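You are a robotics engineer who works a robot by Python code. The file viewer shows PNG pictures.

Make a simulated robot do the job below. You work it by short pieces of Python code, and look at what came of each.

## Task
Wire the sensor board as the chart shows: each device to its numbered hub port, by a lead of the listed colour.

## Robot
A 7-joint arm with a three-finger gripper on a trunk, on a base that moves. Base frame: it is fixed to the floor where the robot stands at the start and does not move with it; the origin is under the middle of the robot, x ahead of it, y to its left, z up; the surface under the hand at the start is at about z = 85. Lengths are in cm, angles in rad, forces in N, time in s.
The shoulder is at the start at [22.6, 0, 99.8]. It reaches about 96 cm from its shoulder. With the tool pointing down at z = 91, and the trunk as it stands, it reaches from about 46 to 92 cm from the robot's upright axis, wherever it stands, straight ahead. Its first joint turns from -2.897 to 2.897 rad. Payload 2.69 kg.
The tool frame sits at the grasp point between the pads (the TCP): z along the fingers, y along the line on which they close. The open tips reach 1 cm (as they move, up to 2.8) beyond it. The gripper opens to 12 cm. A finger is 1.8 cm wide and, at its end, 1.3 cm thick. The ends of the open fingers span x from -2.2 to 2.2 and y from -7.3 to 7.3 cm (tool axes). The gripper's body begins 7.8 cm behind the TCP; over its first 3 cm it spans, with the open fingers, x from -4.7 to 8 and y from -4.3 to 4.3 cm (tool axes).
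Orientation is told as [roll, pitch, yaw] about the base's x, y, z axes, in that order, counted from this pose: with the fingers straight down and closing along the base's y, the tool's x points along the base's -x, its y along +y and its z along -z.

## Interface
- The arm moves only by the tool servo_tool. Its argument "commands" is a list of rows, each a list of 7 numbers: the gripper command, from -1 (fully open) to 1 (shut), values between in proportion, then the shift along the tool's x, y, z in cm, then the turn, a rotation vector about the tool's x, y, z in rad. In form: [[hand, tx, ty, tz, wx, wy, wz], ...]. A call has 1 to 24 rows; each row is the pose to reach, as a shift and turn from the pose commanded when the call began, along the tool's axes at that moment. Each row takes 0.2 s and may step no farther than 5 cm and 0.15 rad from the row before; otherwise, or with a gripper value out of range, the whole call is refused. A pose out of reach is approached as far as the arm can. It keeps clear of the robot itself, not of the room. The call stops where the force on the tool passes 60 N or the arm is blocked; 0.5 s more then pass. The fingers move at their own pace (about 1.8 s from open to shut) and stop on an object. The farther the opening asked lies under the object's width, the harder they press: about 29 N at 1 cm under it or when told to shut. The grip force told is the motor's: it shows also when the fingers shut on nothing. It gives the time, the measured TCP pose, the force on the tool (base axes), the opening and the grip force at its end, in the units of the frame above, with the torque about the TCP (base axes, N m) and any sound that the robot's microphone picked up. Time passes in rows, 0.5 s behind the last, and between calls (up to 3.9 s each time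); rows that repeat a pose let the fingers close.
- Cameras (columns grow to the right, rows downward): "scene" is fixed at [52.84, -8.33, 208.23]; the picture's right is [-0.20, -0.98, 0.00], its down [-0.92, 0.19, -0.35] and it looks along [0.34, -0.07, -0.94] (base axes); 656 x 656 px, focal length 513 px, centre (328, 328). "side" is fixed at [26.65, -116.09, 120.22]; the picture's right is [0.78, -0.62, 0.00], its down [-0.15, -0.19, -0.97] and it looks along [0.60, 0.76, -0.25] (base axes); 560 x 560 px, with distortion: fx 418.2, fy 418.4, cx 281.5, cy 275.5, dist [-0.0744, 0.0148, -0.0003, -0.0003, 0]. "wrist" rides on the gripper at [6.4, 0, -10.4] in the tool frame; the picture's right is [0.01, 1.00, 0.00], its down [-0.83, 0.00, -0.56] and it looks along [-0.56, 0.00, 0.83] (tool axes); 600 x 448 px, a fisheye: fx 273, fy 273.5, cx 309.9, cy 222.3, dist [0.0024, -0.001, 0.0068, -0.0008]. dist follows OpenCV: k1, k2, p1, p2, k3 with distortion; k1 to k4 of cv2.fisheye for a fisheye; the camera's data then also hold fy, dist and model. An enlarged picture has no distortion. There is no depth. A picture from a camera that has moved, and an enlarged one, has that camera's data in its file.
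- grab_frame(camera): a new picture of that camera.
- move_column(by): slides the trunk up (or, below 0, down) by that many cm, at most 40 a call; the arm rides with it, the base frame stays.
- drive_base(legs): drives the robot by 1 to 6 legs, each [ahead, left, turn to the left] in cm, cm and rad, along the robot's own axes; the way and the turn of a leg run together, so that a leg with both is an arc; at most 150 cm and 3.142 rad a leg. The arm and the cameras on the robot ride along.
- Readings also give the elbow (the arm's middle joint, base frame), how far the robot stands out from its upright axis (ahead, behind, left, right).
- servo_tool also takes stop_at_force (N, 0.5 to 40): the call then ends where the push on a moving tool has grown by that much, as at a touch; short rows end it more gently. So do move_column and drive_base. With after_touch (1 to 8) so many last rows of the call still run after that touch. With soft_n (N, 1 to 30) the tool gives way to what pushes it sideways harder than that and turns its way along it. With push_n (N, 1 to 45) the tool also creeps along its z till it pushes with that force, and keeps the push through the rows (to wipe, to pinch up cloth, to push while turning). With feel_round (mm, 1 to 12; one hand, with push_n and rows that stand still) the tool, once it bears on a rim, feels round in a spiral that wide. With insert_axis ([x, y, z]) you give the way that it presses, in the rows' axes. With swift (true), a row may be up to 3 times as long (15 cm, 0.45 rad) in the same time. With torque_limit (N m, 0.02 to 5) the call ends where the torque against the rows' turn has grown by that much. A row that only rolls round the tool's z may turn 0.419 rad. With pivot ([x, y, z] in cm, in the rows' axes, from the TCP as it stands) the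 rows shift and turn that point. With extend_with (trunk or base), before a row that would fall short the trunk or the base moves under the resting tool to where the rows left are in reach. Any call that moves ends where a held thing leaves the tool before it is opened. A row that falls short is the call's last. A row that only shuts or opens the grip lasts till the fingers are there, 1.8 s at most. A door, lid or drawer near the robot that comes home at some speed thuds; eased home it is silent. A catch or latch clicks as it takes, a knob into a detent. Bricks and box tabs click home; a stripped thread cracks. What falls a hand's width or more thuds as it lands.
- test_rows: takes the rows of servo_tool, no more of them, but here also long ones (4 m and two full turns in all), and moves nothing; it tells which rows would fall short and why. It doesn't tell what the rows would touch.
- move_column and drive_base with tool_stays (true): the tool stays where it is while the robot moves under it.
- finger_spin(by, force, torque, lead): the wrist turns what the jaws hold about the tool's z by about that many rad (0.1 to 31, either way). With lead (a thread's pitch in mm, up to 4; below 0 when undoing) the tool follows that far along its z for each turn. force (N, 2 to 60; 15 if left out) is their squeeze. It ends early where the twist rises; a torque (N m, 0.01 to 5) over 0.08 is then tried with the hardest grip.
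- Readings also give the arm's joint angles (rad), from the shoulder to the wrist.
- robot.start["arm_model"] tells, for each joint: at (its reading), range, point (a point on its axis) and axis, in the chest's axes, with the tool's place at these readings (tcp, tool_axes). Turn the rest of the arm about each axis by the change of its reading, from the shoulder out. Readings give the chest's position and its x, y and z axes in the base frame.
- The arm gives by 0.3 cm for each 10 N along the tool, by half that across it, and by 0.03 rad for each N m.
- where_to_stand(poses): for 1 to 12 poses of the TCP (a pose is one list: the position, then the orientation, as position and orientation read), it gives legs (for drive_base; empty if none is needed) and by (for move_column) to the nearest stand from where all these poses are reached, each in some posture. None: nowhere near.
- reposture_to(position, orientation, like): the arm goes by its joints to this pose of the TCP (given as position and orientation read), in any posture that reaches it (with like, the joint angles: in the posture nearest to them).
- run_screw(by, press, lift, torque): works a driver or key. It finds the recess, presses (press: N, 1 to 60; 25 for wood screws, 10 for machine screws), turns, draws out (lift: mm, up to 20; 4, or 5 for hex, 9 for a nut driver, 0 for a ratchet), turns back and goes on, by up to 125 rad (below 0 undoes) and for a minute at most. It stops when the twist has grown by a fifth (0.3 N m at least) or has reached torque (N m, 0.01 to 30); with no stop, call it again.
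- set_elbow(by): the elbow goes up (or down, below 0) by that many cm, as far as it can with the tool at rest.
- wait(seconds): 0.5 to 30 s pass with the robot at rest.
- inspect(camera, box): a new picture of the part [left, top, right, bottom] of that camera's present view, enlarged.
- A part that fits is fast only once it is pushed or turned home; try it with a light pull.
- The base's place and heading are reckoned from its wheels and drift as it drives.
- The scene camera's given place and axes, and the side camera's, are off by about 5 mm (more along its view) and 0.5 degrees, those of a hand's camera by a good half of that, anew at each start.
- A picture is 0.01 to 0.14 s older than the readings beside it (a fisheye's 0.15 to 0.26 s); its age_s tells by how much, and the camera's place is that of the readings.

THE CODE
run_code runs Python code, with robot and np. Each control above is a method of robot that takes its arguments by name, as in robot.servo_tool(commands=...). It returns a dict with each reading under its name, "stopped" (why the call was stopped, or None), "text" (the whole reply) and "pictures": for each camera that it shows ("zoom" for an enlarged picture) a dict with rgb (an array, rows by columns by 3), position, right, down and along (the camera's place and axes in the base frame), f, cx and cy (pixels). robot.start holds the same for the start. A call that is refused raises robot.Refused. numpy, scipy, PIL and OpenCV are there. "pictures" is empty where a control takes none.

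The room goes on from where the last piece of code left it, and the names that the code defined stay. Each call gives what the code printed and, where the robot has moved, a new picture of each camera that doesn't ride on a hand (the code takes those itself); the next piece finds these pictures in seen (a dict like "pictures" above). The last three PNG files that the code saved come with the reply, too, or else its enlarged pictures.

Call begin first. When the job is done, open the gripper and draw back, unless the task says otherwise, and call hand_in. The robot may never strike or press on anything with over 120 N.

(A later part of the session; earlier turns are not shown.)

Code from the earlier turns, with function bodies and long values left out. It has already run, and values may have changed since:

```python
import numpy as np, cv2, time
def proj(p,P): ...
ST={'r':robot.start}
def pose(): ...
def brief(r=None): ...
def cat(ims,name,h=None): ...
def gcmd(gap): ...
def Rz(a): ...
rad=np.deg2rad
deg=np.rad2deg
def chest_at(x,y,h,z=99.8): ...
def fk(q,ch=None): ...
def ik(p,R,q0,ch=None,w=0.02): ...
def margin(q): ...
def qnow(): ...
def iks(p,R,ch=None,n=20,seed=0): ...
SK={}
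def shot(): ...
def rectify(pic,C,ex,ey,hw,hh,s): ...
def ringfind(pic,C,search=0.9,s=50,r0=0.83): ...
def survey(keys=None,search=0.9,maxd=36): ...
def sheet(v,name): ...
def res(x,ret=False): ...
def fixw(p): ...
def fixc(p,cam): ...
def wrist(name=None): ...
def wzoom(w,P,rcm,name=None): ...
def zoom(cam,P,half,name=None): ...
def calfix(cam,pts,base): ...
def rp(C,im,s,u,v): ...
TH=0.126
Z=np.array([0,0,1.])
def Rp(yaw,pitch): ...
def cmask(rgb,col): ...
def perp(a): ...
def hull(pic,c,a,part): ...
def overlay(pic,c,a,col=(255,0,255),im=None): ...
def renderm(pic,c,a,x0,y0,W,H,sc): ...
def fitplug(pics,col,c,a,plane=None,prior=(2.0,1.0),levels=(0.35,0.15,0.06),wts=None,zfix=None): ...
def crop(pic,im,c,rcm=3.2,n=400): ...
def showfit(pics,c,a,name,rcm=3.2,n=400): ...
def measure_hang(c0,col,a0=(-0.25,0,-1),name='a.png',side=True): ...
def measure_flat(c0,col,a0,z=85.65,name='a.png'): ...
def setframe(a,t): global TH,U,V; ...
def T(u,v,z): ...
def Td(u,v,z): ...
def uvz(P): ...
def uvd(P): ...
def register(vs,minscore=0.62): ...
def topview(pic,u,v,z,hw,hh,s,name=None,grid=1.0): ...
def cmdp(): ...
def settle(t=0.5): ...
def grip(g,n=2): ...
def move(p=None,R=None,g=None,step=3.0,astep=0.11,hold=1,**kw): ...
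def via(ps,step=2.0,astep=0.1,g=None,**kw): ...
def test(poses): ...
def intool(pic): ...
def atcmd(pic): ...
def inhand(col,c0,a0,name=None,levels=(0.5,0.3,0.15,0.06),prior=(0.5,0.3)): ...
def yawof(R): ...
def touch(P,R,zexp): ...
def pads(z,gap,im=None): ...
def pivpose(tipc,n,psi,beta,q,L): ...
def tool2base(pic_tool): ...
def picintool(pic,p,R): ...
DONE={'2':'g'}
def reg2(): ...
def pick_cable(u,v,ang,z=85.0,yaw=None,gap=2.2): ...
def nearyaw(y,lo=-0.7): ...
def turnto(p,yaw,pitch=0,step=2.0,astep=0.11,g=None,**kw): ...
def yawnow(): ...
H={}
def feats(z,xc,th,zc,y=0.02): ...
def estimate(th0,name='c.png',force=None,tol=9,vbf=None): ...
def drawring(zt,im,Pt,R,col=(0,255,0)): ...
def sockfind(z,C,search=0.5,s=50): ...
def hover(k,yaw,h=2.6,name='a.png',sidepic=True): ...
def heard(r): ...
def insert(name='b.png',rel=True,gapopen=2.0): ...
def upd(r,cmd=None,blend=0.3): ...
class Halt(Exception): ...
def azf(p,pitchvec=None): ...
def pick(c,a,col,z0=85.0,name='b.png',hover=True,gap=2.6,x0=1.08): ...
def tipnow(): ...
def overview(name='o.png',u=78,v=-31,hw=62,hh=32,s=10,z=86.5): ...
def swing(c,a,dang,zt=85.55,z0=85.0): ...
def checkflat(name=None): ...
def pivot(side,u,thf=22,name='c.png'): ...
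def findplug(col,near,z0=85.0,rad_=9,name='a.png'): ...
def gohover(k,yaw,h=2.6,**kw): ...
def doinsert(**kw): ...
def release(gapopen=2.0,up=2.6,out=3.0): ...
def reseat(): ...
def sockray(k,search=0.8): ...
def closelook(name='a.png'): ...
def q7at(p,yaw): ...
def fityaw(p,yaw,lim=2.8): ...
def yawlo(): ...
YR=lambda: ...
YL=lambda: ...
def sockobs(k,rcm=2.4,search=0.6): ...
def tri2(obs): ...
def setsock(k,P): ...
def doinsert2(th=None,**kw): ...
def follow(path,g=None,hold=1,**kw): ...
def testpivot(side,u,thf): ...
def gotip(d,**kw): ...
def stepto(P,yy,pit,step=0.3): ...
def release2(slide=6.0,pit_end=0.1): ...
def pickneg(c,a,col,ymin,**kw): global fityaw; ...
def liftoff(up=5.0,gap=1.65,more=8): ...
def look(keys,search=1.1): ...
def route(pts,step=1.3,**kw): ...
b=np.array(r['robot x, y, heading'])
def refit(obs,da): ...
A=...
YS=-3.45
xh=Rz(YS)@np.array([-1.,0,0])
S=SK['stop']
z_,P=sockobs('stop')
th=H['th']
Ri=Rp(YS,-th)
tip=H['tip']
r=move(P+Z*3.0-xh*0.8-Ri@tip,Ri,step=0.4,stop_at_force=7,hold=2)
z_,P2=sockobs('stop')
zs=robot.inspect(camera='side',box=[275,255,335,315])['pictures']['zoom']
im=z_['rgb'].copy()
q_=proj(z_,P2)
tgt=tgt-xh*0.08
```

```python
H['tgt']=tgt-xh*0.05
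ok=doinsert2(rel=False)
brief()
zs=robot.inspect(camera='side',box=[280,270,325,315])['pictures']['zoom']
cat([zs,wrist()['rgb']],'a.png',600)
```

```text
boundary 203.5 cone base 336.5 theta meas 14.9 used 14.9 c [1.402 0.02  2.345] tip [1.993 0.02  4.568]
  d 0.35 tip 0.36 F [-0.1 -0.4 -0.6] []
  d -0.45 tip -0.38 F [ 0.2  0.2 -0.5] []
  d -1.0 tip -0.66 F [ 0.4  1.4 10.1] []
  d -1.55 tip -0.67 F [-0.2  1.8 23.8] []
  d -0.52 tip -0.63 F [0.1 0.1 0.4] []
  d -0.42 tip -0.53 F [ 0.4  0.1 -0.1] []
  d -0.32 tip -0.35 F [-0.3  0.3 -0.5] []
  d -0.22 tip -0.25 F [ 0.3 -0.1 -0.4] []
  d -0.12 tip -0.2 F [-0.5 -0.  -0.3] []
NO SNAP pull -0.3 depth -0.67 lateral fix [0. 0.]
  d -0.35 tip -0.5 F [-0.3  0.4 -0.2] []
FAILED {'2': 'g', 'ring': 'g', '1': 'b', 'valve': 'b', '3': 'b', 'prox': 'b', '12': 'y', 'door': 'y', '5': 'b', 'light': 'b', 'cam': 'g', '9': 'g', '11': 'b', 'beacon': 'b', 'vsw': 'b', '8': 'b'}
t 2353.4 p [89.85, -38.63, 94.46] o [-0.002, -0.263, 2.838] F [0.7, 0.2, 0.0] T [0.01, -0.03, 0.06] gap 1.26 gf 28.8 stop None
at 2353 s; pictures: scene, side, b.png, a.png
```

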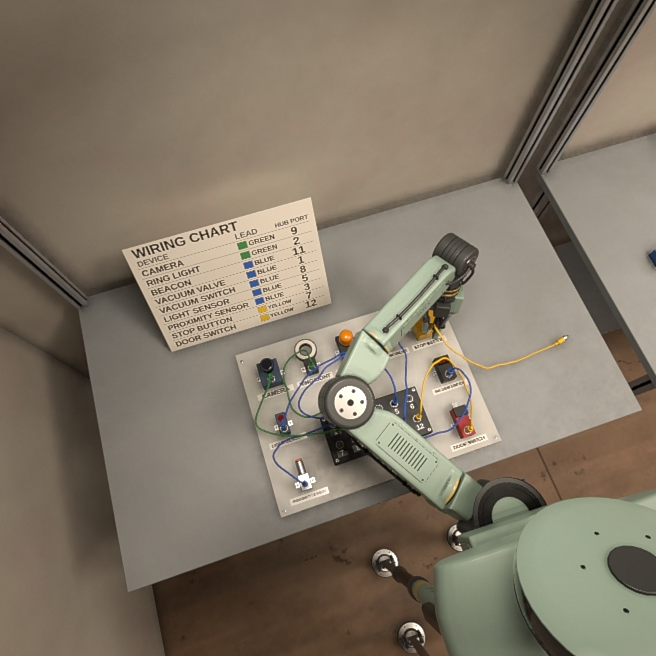

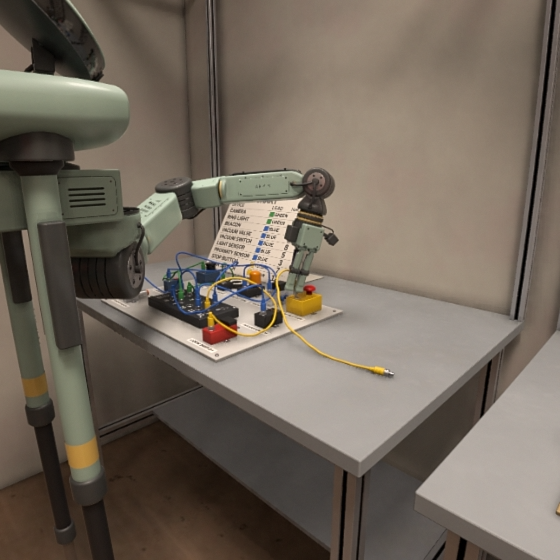

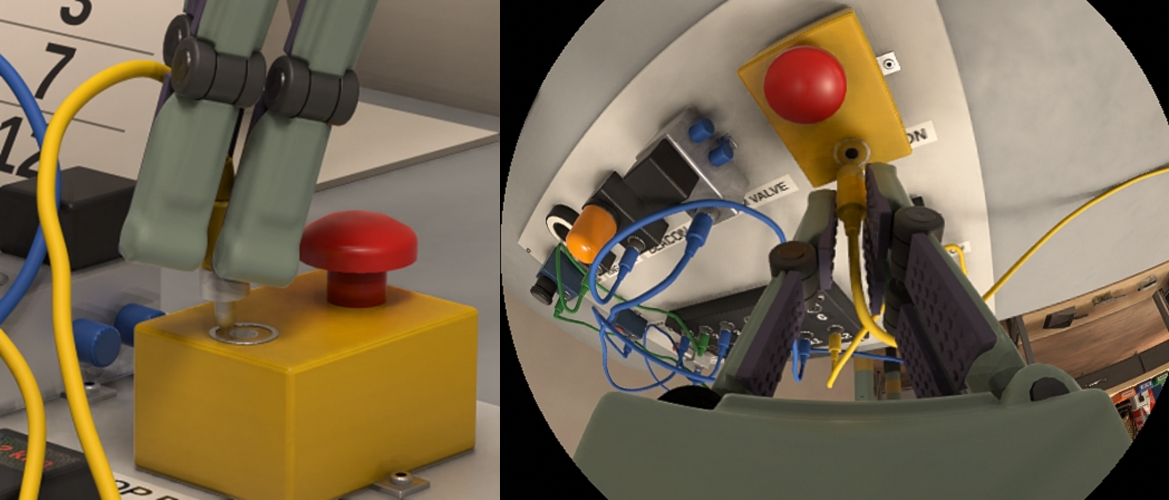

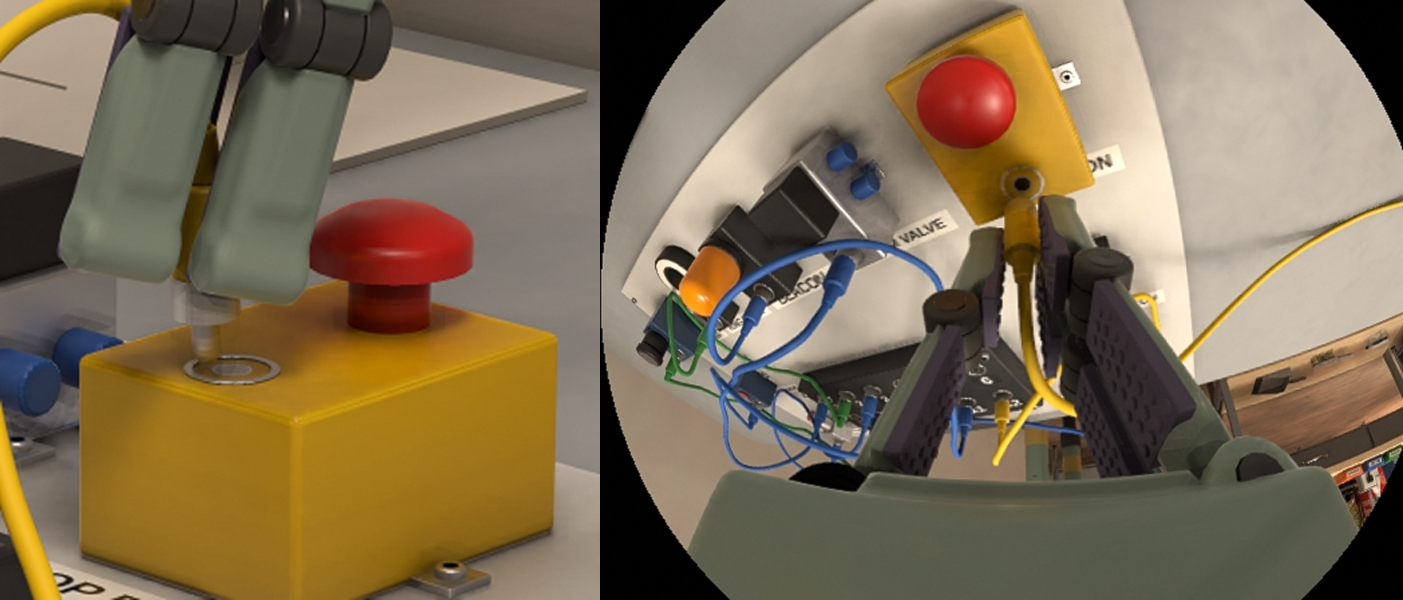

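```python
p0=cmdp()[0]; R0=cmdp()[1]
move(p0+Z*2.5,R0,step=0.4,stop_at_force=7)
obs=[]
for off,dz in [(2.5,5.5),(4.5,4.0),(0.5,6.5)]:
    r=move(S+Z*dz-xh*off-R0@np.array([1.486,0.02,4.552]),R0,step=0.6,stop_at_force=7,hold=2); settle()
    if off==2.5: estimate(16,tol=5)
    z_,P=sockobs('stop',search=0.9); obs.append((np.array(z_['position']),P))
A=np.zeros((3,3));b=np.zeros(3)
for o,P in obs:
    d=(P-o)/np.linalg.norm(P-o); M=np.eye(3)-np.outer(d,d); A+=M; b+=M@o
    print(uvz(o).round(2),uvz(P).round(2))
print('tri',uvz(np.linalg.solve(A,b)))
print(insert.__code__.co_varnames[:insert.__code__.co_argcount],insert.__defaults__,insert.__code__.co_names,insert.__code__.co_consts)
```

```text
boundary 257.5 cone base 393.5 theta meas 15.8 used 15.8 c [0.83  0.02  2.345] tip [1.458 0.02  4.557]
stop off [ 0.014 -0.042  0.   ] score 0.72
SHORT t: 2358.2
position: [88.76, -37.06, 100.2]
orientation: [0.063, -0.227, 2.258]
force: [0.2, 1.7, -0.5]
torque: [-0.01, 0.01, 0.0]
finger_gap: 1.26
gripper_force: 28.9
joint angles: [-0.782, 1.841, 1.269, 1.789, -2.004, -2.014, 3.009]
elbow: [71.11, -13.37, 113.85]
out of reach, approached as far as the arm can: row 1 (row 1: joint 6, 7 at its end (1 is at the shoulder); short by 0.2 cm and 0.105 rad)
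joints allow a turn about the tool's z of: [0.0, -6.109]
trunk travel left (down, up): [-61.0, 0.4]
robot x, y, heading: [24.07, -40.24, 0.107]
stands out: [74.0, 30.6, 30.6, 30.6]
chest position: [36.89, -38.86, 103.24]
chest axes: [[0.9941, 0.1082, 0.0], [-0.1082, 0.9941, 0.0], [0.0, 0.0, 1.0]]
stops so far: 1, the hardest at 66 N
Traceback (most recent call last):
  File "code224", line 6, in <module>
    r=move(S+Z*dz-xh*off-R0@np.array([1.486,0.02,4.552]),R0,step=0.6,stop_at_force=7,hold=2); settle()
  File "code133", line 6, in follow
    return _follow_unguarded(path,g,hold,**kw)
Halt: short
at 2358 s; pictures: scene, side, c.png
```

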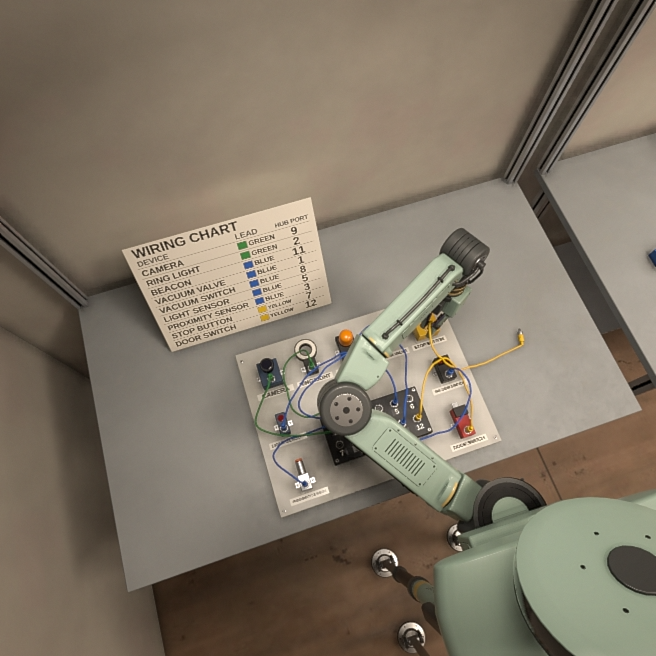

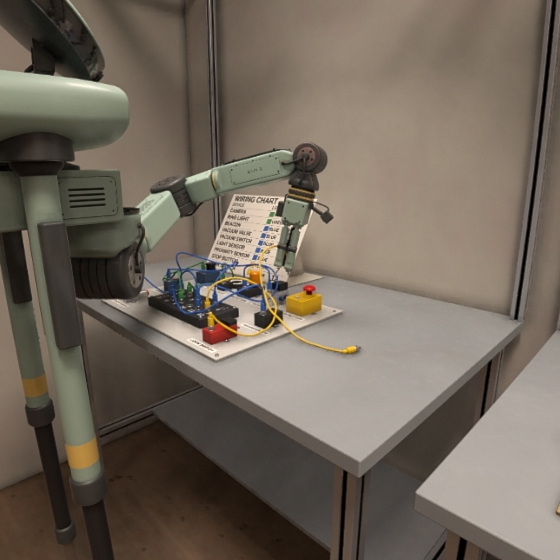

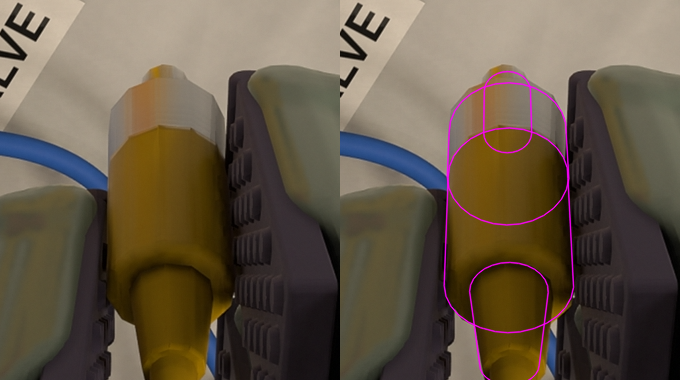

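```python
import types, dis as _dis
mine='zr yaw P t out c a R F z w z1 n tipc q L ps bs p zs zc ims im cs A B th YS Ri xh S z_ q_ tip P2 tgt ok p0 R0 obs off dz r fn u v zq a_ b_ x0_ x1_ y_ za zb i j'.split()
def gl(code):
    s=set(i.argval for i in _dis.get_instructions(code) if i.opname in('LOAD_GLOBAL','LOAD_NAME'))
    for k in code.co_consts:
        if isinstance(k,types.CodeType): s|=gl(k)
    return s
use={}
for nm,f in list(globals().items()):
    if isinstance(f,types.FunctionType) and f.__globals__ is globals():
        for g_ in gl(f.__code__)&set(mine): use.setdefault(g_,[]).append(nm)
print(use)
```

```text
{'R0': ['ori2R', 'R2ori', 'Rp'], 'obs': ['res'], 'tip': ['gotip'], 'tgt': ['gotip'], 'Ri': ['gotip']}
at 2358 s; pictures: none, as the robot has not moved
```

```python
R0=np.diag([-1.,1.,-1.])
r=robot.wait(seconds=0.5); upd(r)
ST['cmd']=pose(); p_,R_=pose()
w=robot.grab_frame(camera='wrist')['pictures']['wrist']
print('cam in tool',(R_.T@(np.array(w['position'])-p_)).round(2), (R_.T@np.array(w['along'])).round(2))
print({k:(v if k!='r' else '..') for k,v in ST.items() if k not in('pic','r')}.keys(), yawnow(), ST.get('yaw'))
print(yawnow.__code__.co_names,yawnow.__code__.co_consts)
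print(uvz(p_))
```

```text
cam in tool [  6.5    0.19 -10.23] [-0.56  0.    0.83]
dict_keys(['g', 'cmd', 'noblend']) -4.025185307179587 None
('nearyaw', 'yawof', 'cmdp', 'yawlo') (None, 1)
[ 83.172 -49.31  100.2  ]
at 2359 s; pictures: scene, side
```

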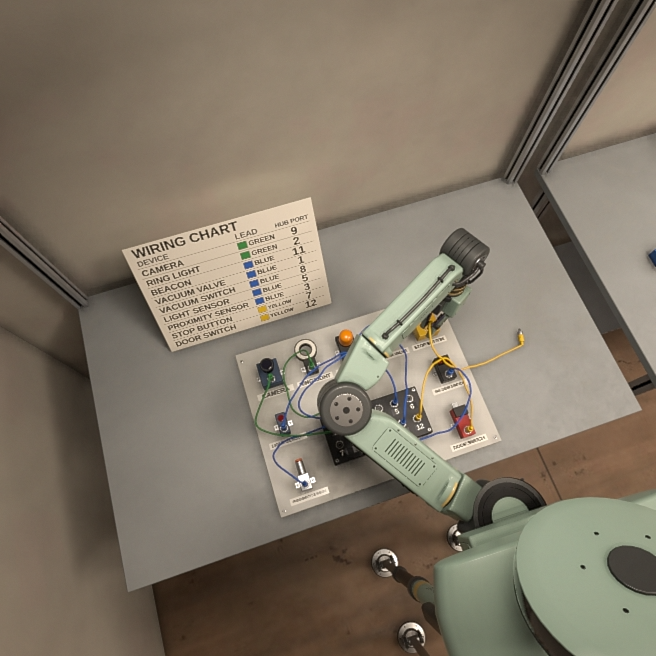

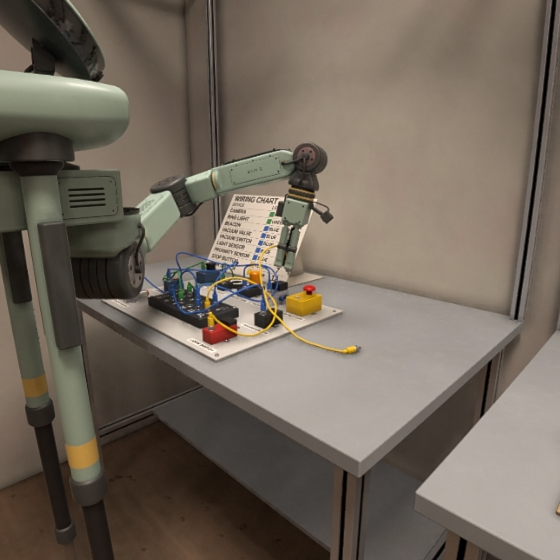

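```python
th=rad(15.8); Ri=Rp(YS,-th); tip0=np.array([1.46,0.02,4.555])
r=move(S+Z*5.5-xh*2.0-Ri@tip0,Ri,step=0.5,astep=0.05,stop_at_force=7,hold=2); brief(r)
print('cmd-meas',(cmdp()[0]-pose()[0]).round(2), np.round(cv2.Rodrigues(cmdp()[1].T@pose()[1])[0].ravel(),3))
ST['cmd']=pose()
r=move(S+Z*5.5-xh*2.0-Ri@tip0,Ri,step=0.5,astep=0.05,stop_at_force=7,hold=2); brief(r); settle()
estimate(16,tol=5)
rays=[]
for off_,dz in [(2.0,5.5),(4.0,4.0),(1.0,3.0)]:
    r=move(S+Z*dz-xh*off_-Ri@tip0,Ri,step=0.6,stop_at_force=7,hold=2); settle()
    z_,P=sockobs('stop',search=0.9); rays.append((np.array(z_['position']),P))
A_=np.zeros((3,3));b_=np.zeros(3)
for o_,P in rays:
    d_=(P-o_)/np.linalg.norm(P-o_); M_=np.eye(3)-np.outer(d_,d_); A_+=M_; b_+=M_@o_
    print(uvz(o_).round(2),uvz(P).round(2))
print('tri',uvz(np.linalg.solve(A_,b_)))
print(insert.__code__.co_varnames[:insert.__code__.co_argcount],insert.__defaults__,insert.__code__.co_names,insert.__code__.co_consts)
```

```text
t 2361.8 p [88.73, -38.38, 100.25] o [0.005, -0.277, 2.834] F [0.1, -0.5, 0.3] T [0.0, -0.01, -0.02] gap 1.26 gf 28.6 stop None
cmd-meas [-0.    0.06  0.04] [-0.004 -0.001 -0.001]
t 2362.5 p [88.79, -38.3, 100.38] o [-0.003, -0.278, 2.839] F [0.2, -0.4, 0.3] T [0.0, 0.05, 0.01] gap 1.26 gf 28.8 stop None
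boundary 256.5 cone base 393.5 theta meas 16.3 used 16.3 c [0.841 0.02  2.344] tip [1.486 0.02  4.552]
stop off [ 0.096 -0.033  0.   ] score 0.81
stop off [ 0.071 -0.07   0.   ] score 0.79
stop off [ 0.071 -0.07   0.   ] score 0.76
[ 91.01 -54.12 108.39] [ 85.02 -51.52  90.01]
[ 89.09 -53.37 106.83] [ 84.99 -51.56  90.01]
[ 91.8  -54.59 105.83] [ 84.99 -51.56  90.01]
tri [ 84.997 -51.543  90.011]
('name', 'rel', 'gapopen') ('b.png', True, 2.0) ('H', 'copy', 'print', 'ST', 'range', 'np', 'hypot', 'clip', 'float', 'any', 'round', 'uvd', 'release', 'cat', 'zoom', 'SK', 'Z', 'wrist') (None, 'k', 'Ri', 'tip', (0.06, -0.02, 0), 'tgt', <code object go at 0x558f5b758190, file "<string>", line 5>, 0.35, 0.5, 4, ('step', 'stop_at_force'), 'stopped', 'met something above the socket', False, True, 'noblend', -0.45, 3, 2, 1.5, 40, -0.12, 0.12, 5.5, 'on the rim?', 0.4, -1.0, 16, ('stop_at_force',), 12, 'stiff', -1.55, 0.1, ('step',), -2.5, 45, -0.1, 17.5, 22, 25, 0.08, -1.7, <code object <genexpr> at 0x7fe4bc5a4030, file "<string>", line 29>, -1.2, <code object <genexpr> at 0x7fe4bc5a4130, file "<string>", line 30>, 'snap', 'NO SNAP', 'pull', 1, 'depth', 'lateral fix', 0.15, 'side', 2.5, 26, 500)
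at 2369 s; pictures: scene, side, c.png
```

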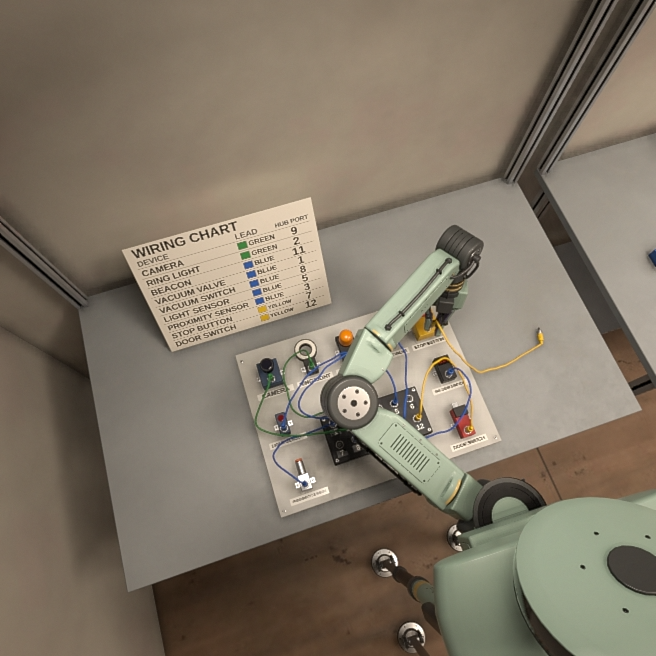

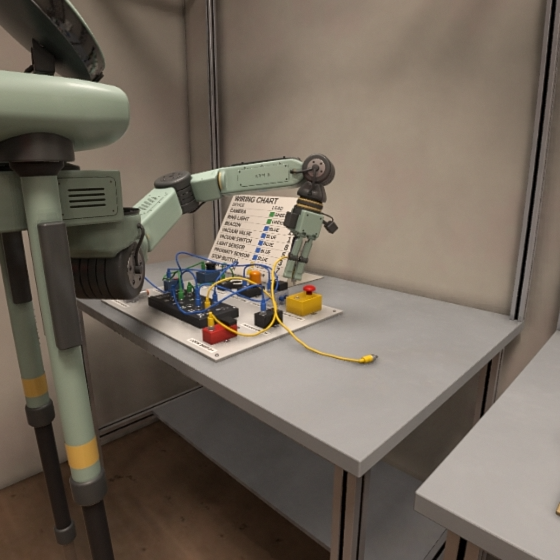

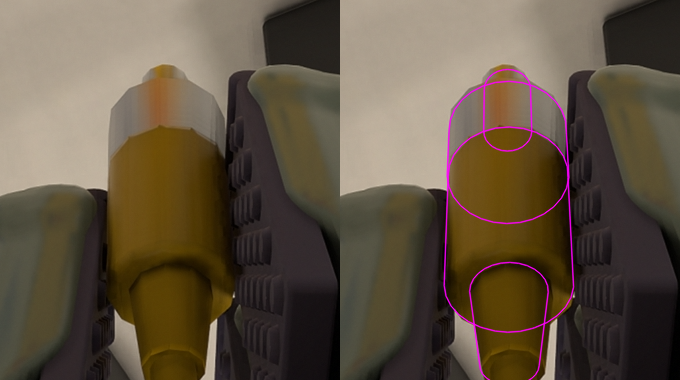

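```python
th=H['th']; Ri=Rp(YS,-th); tip=H['tip']+[0.06,-0.02,0]
tgt=T(85.0,-51.545,90.01-0.25)-xh*0.1
gotip(1.8,step=0.3); gotip(0.35)
H.update(k='stop',tgt=tgt,Ri=Ri)
closelook('a.png')
```

```text
d 1.8 tip 1.71 F [ 0.3 -0.4 -0.3] [] None
  d 0.35 tip 0.34 F [ 0.2  0.2 -0.3] [] None
at 2374 s; pictures: scene, side, a.png
```

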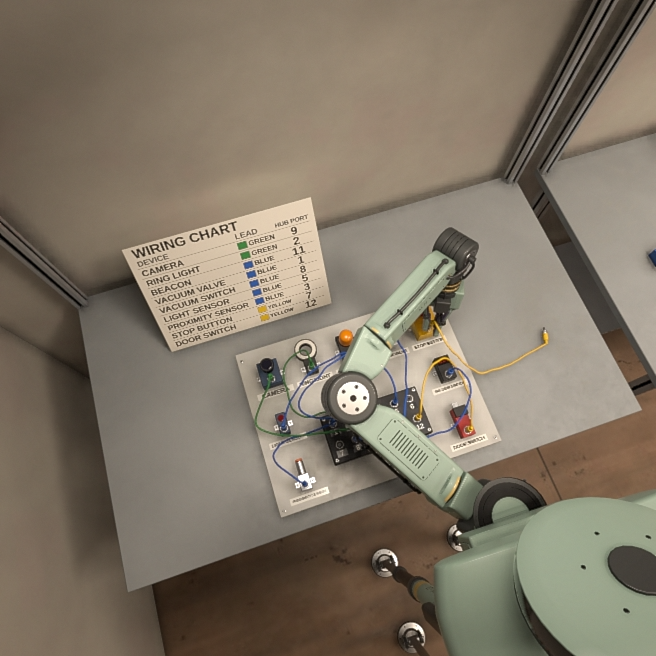

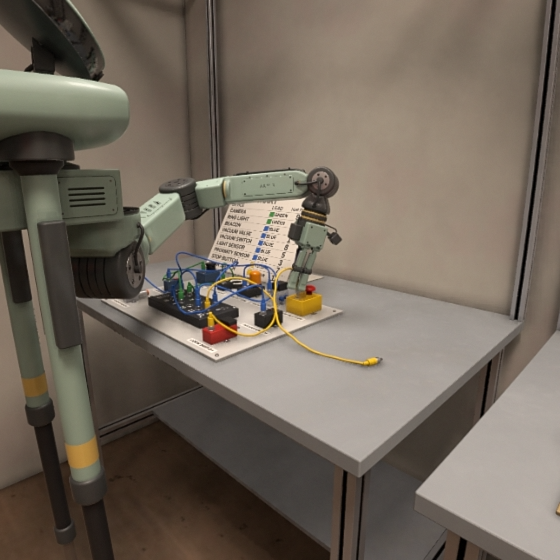

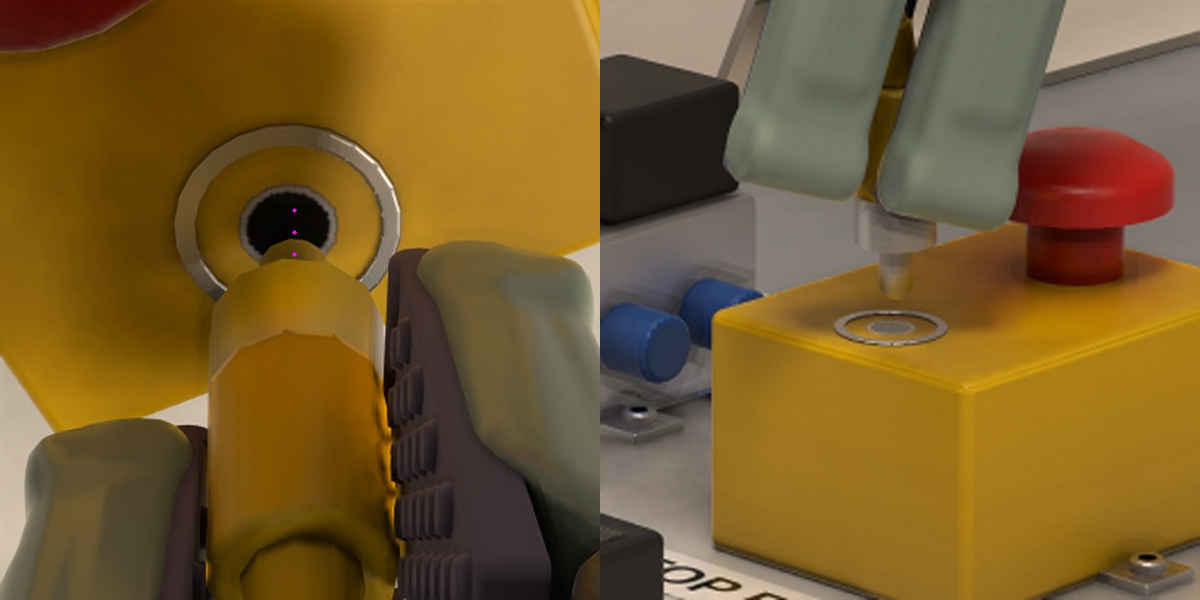

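```python
H['tgt']=tgt-xh*0.04-Ri[:,1]*0.04
ST['noblend']=True
try: ok=insert(rel=False)
finally: ST['noblend']=False
print(ok); brief()
```

```text
d 0.35 tip 0.34 F [ 0.1  0.3 -0.3] []
  d -0.45 tip -0.47 F [-0.7  0.5  2.5] []
  d -1.0 tip -0.57 F [-0.4  0.7  8.2] []
  d -1.55 tip -1.08 F [ 0.8  0.5 10.4] ['heard: snap']
  d -1.87 tip -1.08 F [ 0.2  1.4 19.5] []
  d -1.01 tip -1.08 F [ 0.2 -0.3 -3.2] []
snap pull -3.2 depth -1.08 lateral fix [0. 0.]
  d -1.24 tip -1.08 F [0.3 0.3 3.8] []
True
t 2383.1 p [90.52, -39.03, 93.48] o [0.002, -0.284, 2.831] F [0.1, -0.2, 4.7] T [0.01, 0.01, -0.01] gap 1.26 gf 29.3 stop None
at 2383 s; pictures: scene, side, b.png
```

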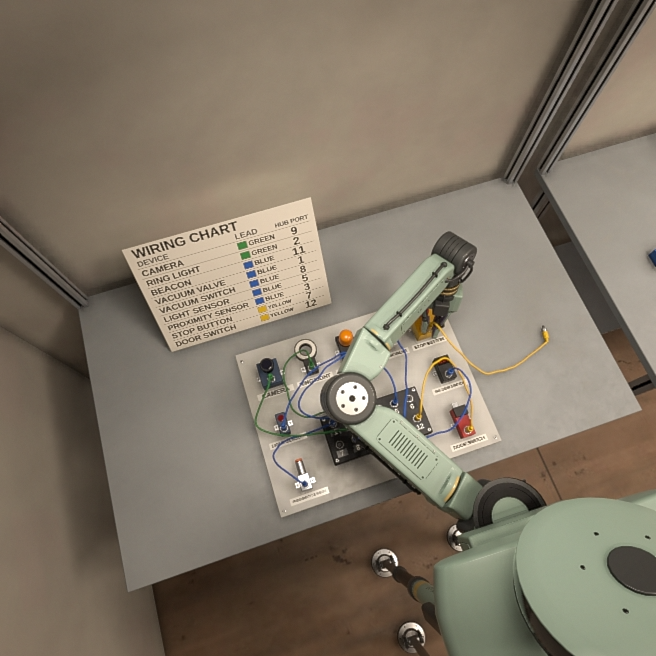

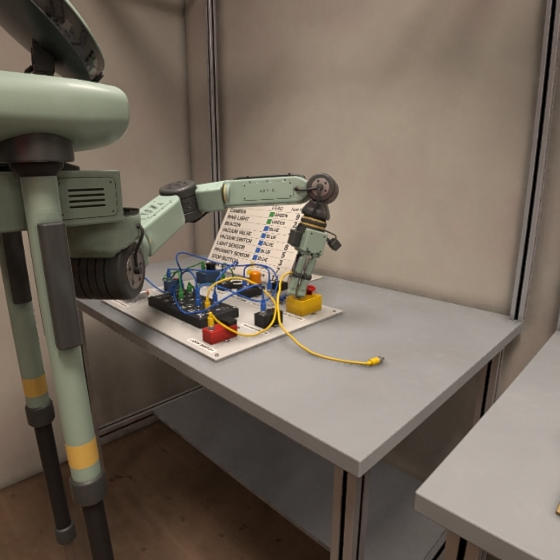

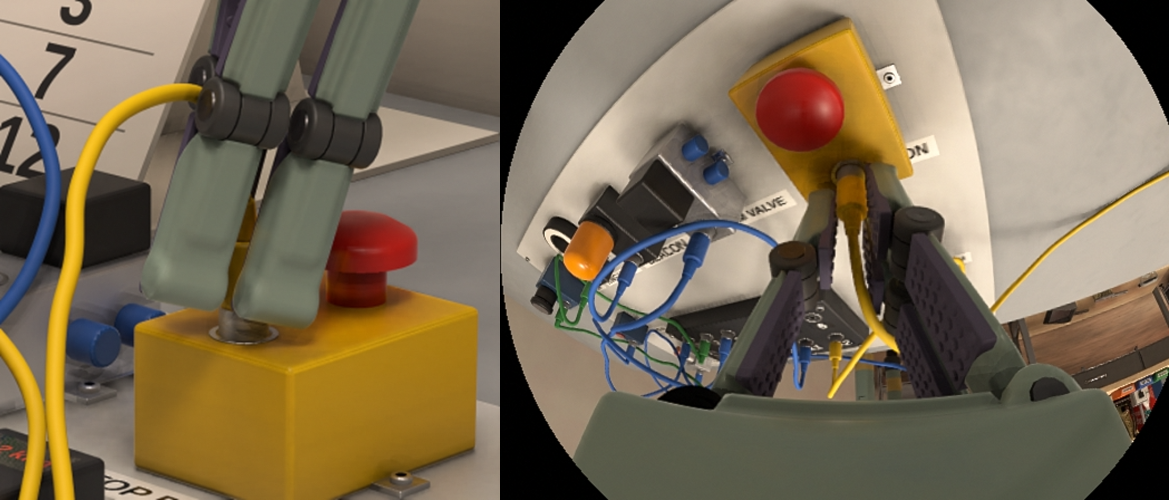

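```python
z1=robot.inspect(camera='wrist',box=[300,220,420,340])['pictures']['zoom']
z2=robot.inspect(camera='side',box=[278,258,312,292])['pictures']['zoom']
z3=robot.inspect(camera='scene',box=[410,295,460,345])['pictures']['zoom']
cat([z1,z2,z3],'a.png',600)
```

```text
at 2383 s; pictures: a.png
```

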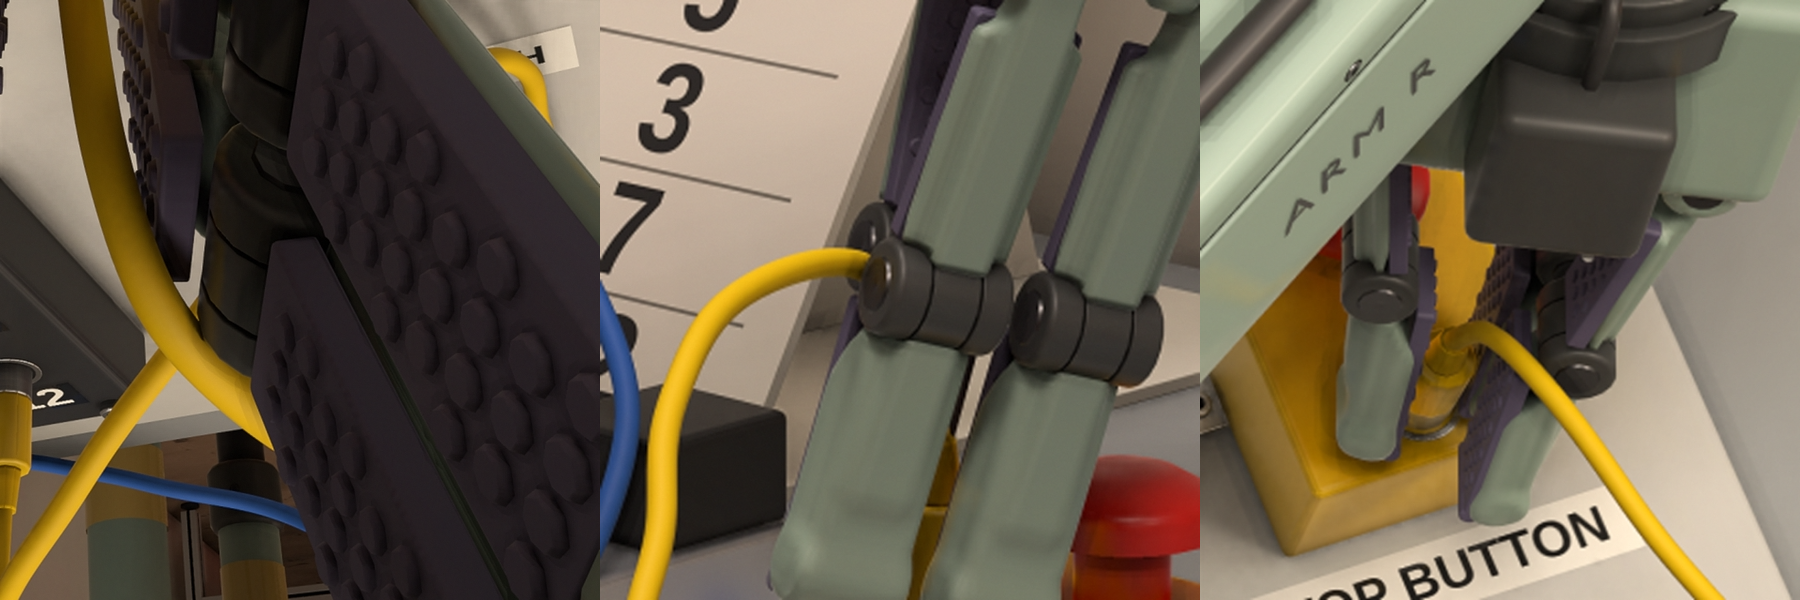

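```python
DONE['stop']='y'
grip(gcmd(2.2),3); ST['cmd']=pose(); pp,RR=cmdp()
ims=[]
for dz in [0.5,1.0,1.5,2.2,3.0]:
    r=move(pp+Z*dz,RR,step=0.25,stop_at_force=5.5,hold=2); F=np.array(r.get('mean force',r['force'])); print(dz,uvd(F).round(1),heard(r),r['stopped'])
    if dz in(1.0,3.0) or np.linalg.norm(F)>1.5: ims.append(robot.inspect(camera='side',box=[270,250,325,305])['pictures']['zoom'])
    if np.linalg.norm(F)>1.5 or r['stopped']: break
cat(ims+[robot.inspect(camera='wrist',box=[250,140,420,310])['pictures']['zoom']],'a.png',600)
```

```text
0.5 [0.4 0.1 0.2] [] None
1.0 [ 0.4  0.1 -1.3] [] None
1.5 [-0.1 -0.  -0.4] [] None
2.2 [ 0.2 -0.7  0. ] [] None
3.0 [-0.5 -0.2 -0.2] [] None
at 2391 s; pictures: scene, side, a.png
```

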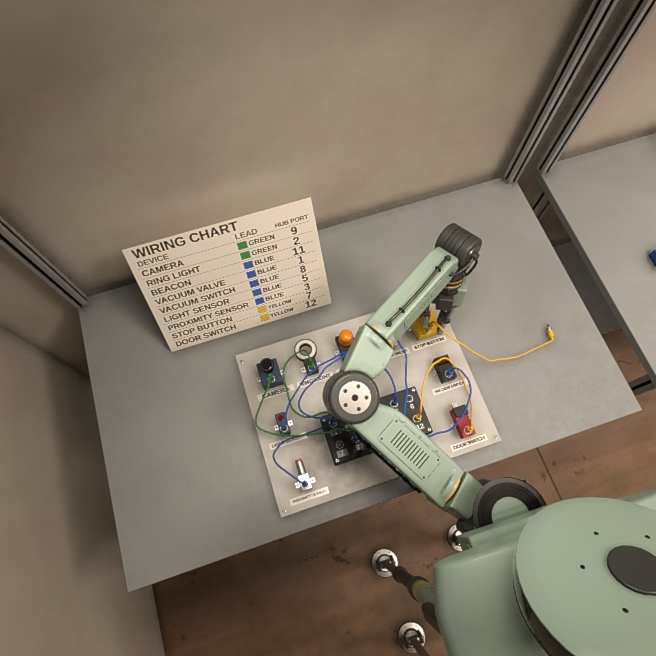

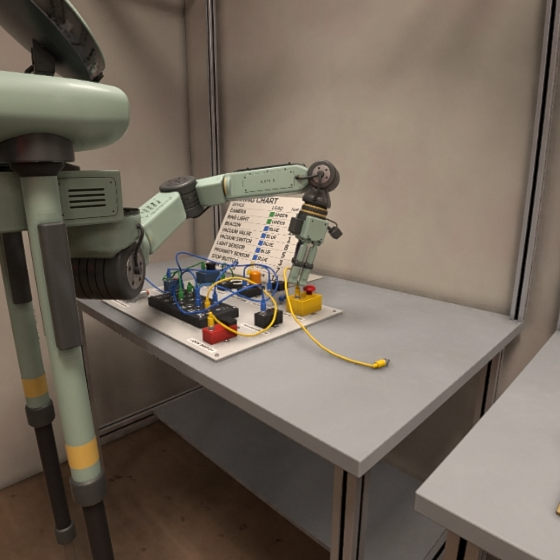

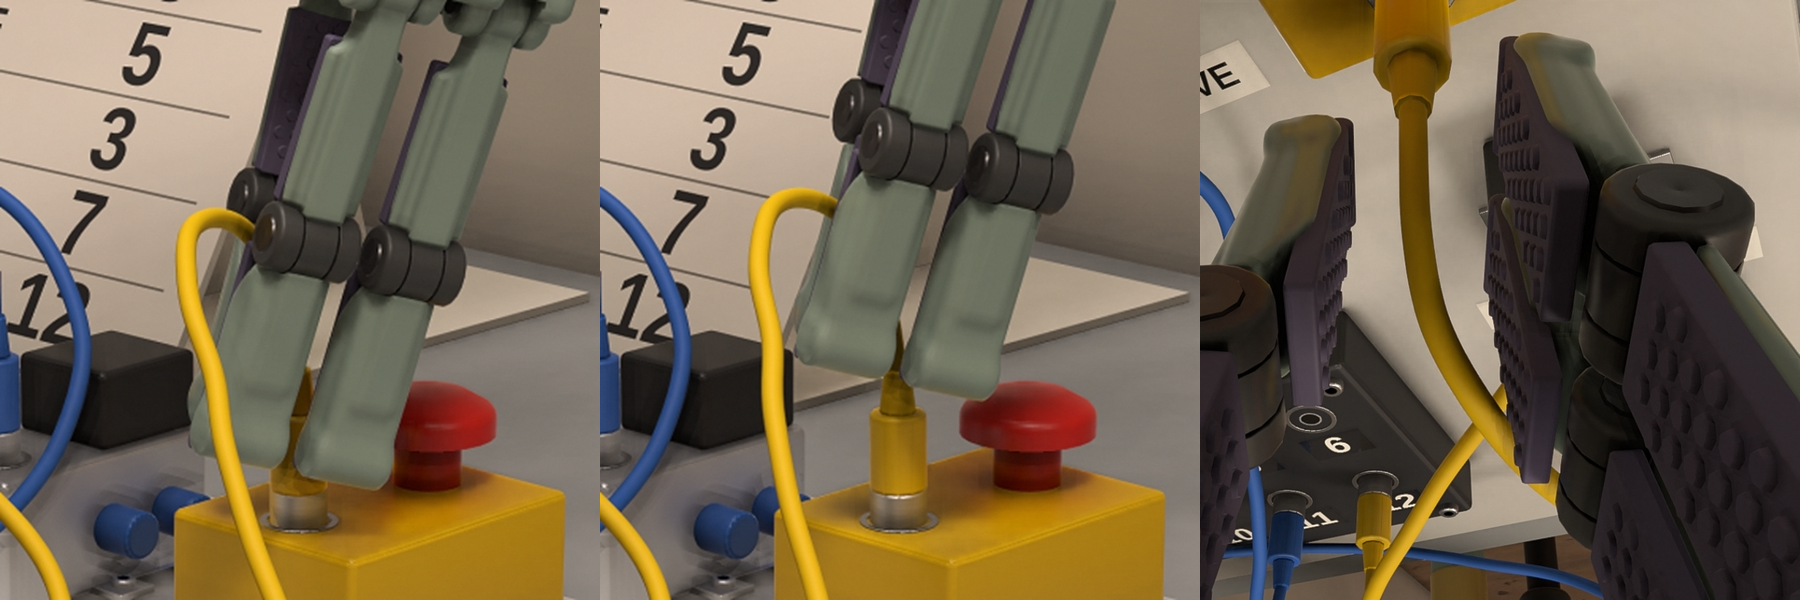

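```python
for dz in [4.0,5.0,6.5,8.0]:
    r=move(pp+Z*dz,RR,step=0.35,stop_at_force=5.5,hold=2); F=np.array(r.get('mean force',r['force'])); print(dz,uvd(F).round(1),heard(r),r['stopped'])
    if np.linalg.norm(F)>1.5 or r['stopped']: raise Halt('snag')
r=route([(pp+Z*11,YS,-0.12)],step=0.7,stop_at_force=6); brief(r); settle()
cat([robot.inspect(camera='side',box=[265,245,405,385])['pictures']['zoom'],robot.inspect(camera='scene',box=[400,260,600,460])['pictures']['zoom'],wrist()['rgb']],'a.png',560)
```

```text
4.0 [ 0.1 -0.1  0.4] [] None
5.0 [ 0.4  0.  -0.2] [] None
6.5 [-0.4 -0.4 -0.3] [] None
8.0 [-0.1 -0.4  0.2] [] None
t 2397.9 p [90.42, -38.99, 104.42] o [-0.005, -0.12, 2.834] F [0.2, 0.4, -0.4] T [0.0, -0.01, 0.01] gap 2.16 gf 0.0 stop None
at 2398 s; pictures: scene, side, a.png
```

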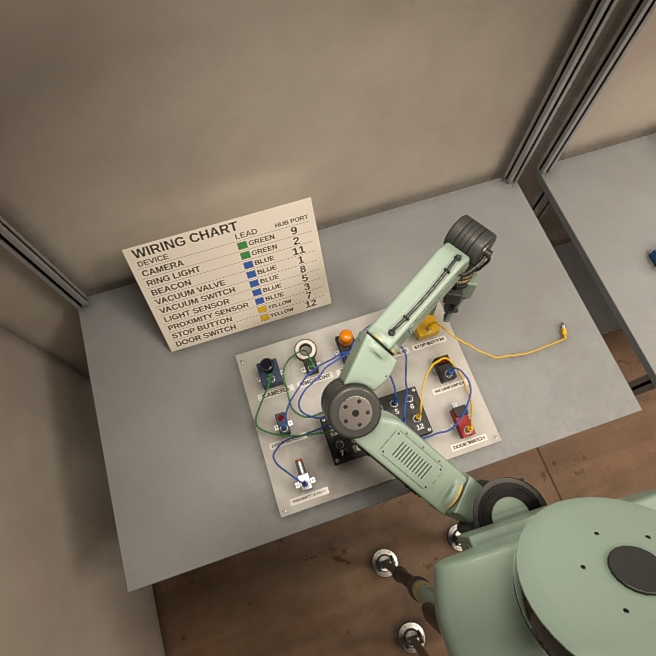

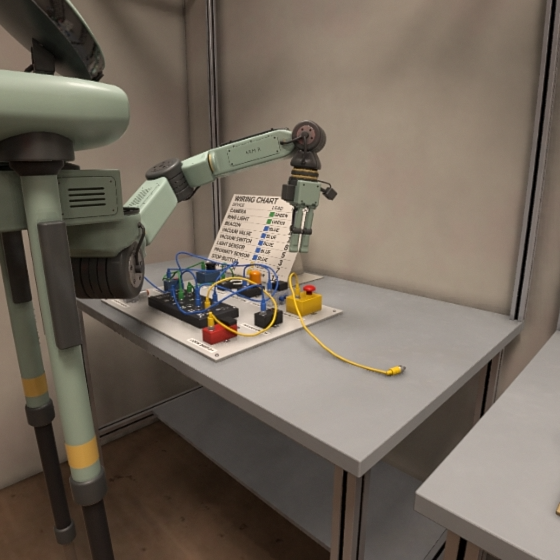

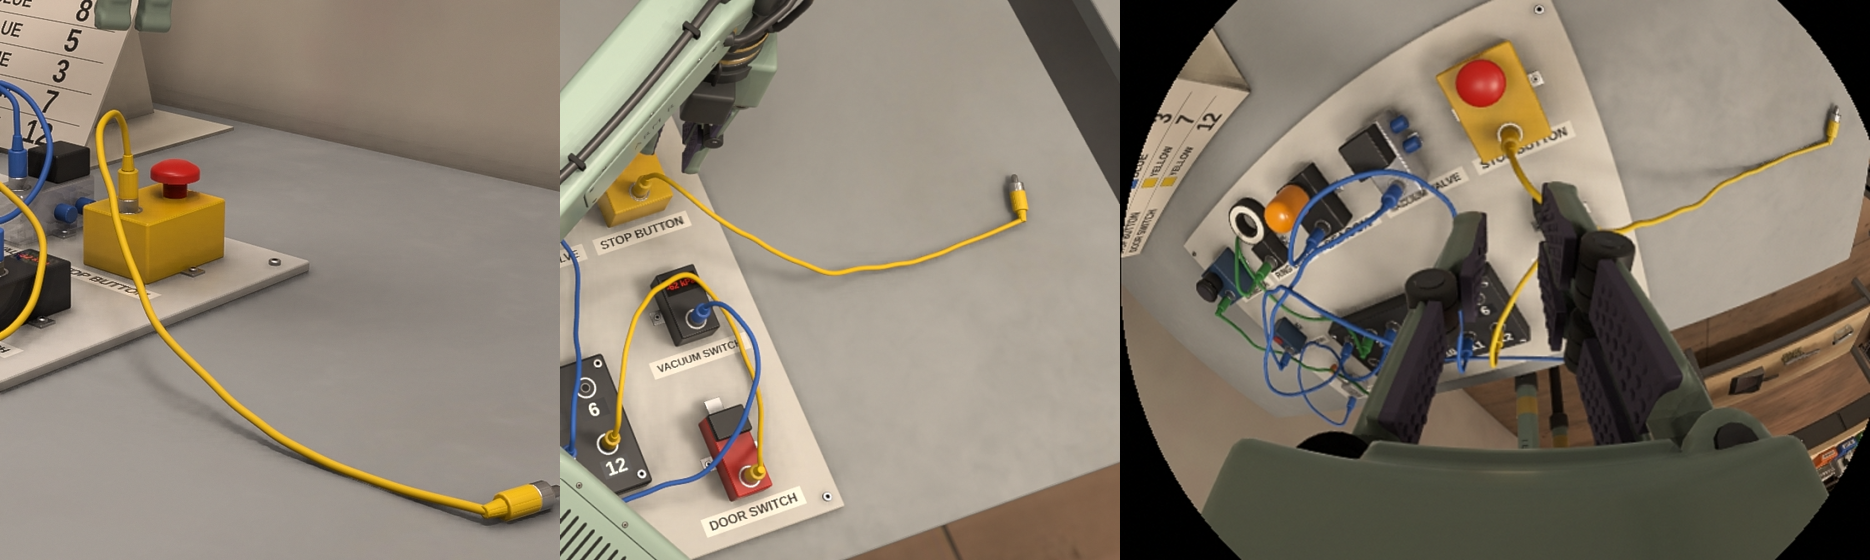

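```python
print({k:uvz(v_).round(1).tolist() for k,v_ in SK.items()})
r=route([(T(86,-56,107),YS,0),(T(82,-72,108),-1.9,0),(T(80,-76,108),TH-0.6,0)],step=1.2,stop_at_force=7); brief(r); print(qnow())
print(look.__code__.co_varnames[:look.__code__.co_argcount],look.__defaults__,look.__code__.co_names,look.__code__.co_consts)
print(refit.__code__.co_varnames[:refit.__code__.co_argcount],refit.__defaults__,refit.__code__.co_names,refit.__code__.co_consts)
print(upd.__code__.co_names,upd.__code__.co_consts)
```

```text
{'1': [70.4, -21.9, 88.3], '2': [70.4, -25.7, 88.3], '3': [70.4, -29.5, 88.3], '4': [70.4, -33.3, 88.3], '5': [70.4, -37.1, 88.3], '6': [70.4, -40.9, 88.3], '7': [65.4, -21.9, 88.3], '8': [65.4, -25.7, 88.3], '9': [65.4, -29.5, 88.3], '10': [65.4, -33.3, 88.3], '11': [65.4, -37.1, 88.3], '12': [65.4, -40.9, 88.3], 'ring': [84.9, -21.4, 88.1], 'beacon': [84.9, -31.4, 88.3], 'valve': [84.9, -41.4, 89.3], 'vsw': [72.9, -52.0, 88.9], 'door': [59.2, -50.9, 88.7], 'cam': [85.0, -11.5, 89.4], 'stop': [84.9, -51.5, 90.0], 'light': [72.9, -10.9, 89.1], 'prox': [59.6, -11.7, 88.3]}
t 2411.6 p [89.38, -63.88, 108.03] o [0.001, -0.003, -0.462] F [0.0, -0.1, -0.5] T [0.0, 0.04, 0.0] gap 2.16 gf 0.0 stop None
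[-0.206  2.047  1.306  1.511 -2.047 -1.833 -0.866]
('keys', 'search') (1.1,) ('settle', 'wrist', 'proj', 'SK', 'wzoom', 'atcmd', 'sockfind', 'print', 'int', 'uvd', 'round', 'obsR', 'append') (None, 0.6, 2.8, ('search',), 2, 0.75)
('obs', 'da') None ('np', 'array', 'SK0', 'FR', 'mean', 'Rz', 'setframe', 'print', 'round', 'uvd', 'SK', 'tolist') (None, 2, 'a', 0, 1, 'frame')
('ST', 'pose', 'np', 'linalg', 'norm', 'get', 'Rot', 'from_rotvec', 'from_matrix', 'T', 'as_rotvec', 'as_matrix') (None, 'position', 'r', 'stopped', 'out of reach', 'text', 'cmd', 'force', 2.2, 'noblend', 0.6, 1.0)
at 2412 s; pictures: scene, side
```

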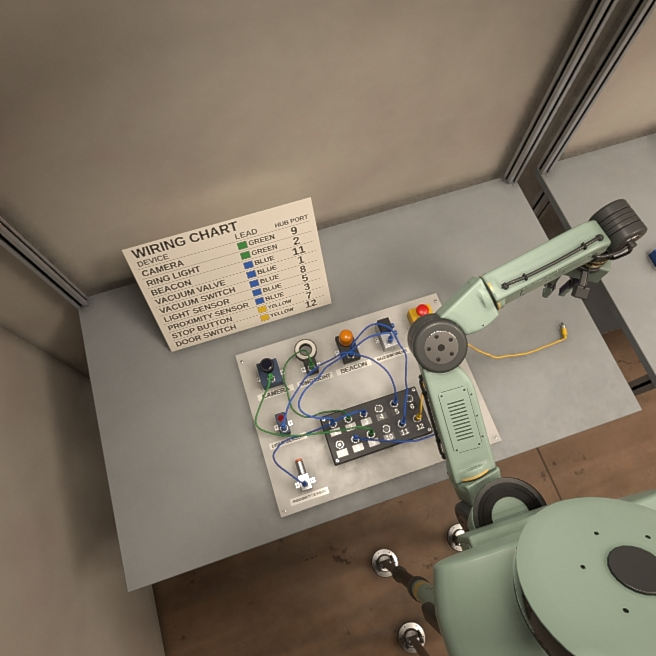

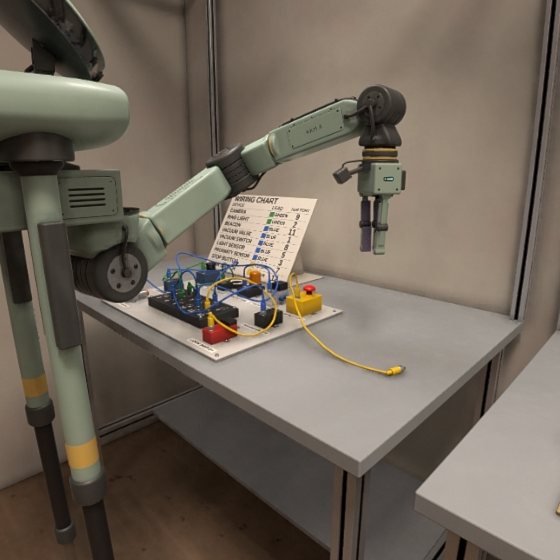

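```python
r=robot.drive_base(legs=[[-7.5,0,0],[0,14.5,0]]); upd(r); ST['cmd']=pose(); print(r['text'])
print(uvz(pose()[0]))
r=route([(T(70,-40,108),TH,0),(T(66,-33,108),TH,0)],step=1.2,stop_at_force=7); brief(r); print(qnow())
obsR=[]; look(['10','4','6','7'])
cat([wrist()['rgb']],'a.png',700)
```

```text
t: 2414.3
position: [80.39, -50.49, 107.92]
orientation: [0.0, -0.002, -0.463]
force: [-0.1, -0.3, 0.2]
torque: [0.06, 0.01, 0.0]
finger_gap: 2.16
gripper_force: 0.0
joint angles: [-0.204, 2.047, 1.306, 1.511, -2.047, -1.833, -0.864]
elbow: [69.2, -17.45, 120.45]
trunk travel left (down, up): [-61.0, 0.3]
robot x, y, heading: [15.3, -26.62, 0.102]
stands out: [66.8, 30.6, 30.6, 35.5]
chest position: [28.02, -25.55, 103.24]
chest axes: [[0.9941, 0.1084, 0.0], [-0.1084, 0.9941, -0.0001], [0.0, 0.0001, 1.0]]
stops so far: 1, the hardest at 66 N
[ 73.067 -61.488 107.92 ]
t 2427.2 p [69.53, -23.11, 107.97] o [-0.001, -0.002, 0.134] F [-0.5, 0.2, -0.6] T [-0.01, 0.02, 0.02] gap 2.16 gf 0.0 stop None
[-1.105  1.936  0.925  2.087 -2.236 -1.888 -1.243]
10 (309, 113) [0.122 0.004] 0.91
4 (308, 155) [0.122 0.004] 0.94
6 (244, 156) [0.122 0.004] 0.93
7 (409, 119) [ 0.099 -0.013] 0.93
at 2428 s; pictures: scene, side, a.png
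```

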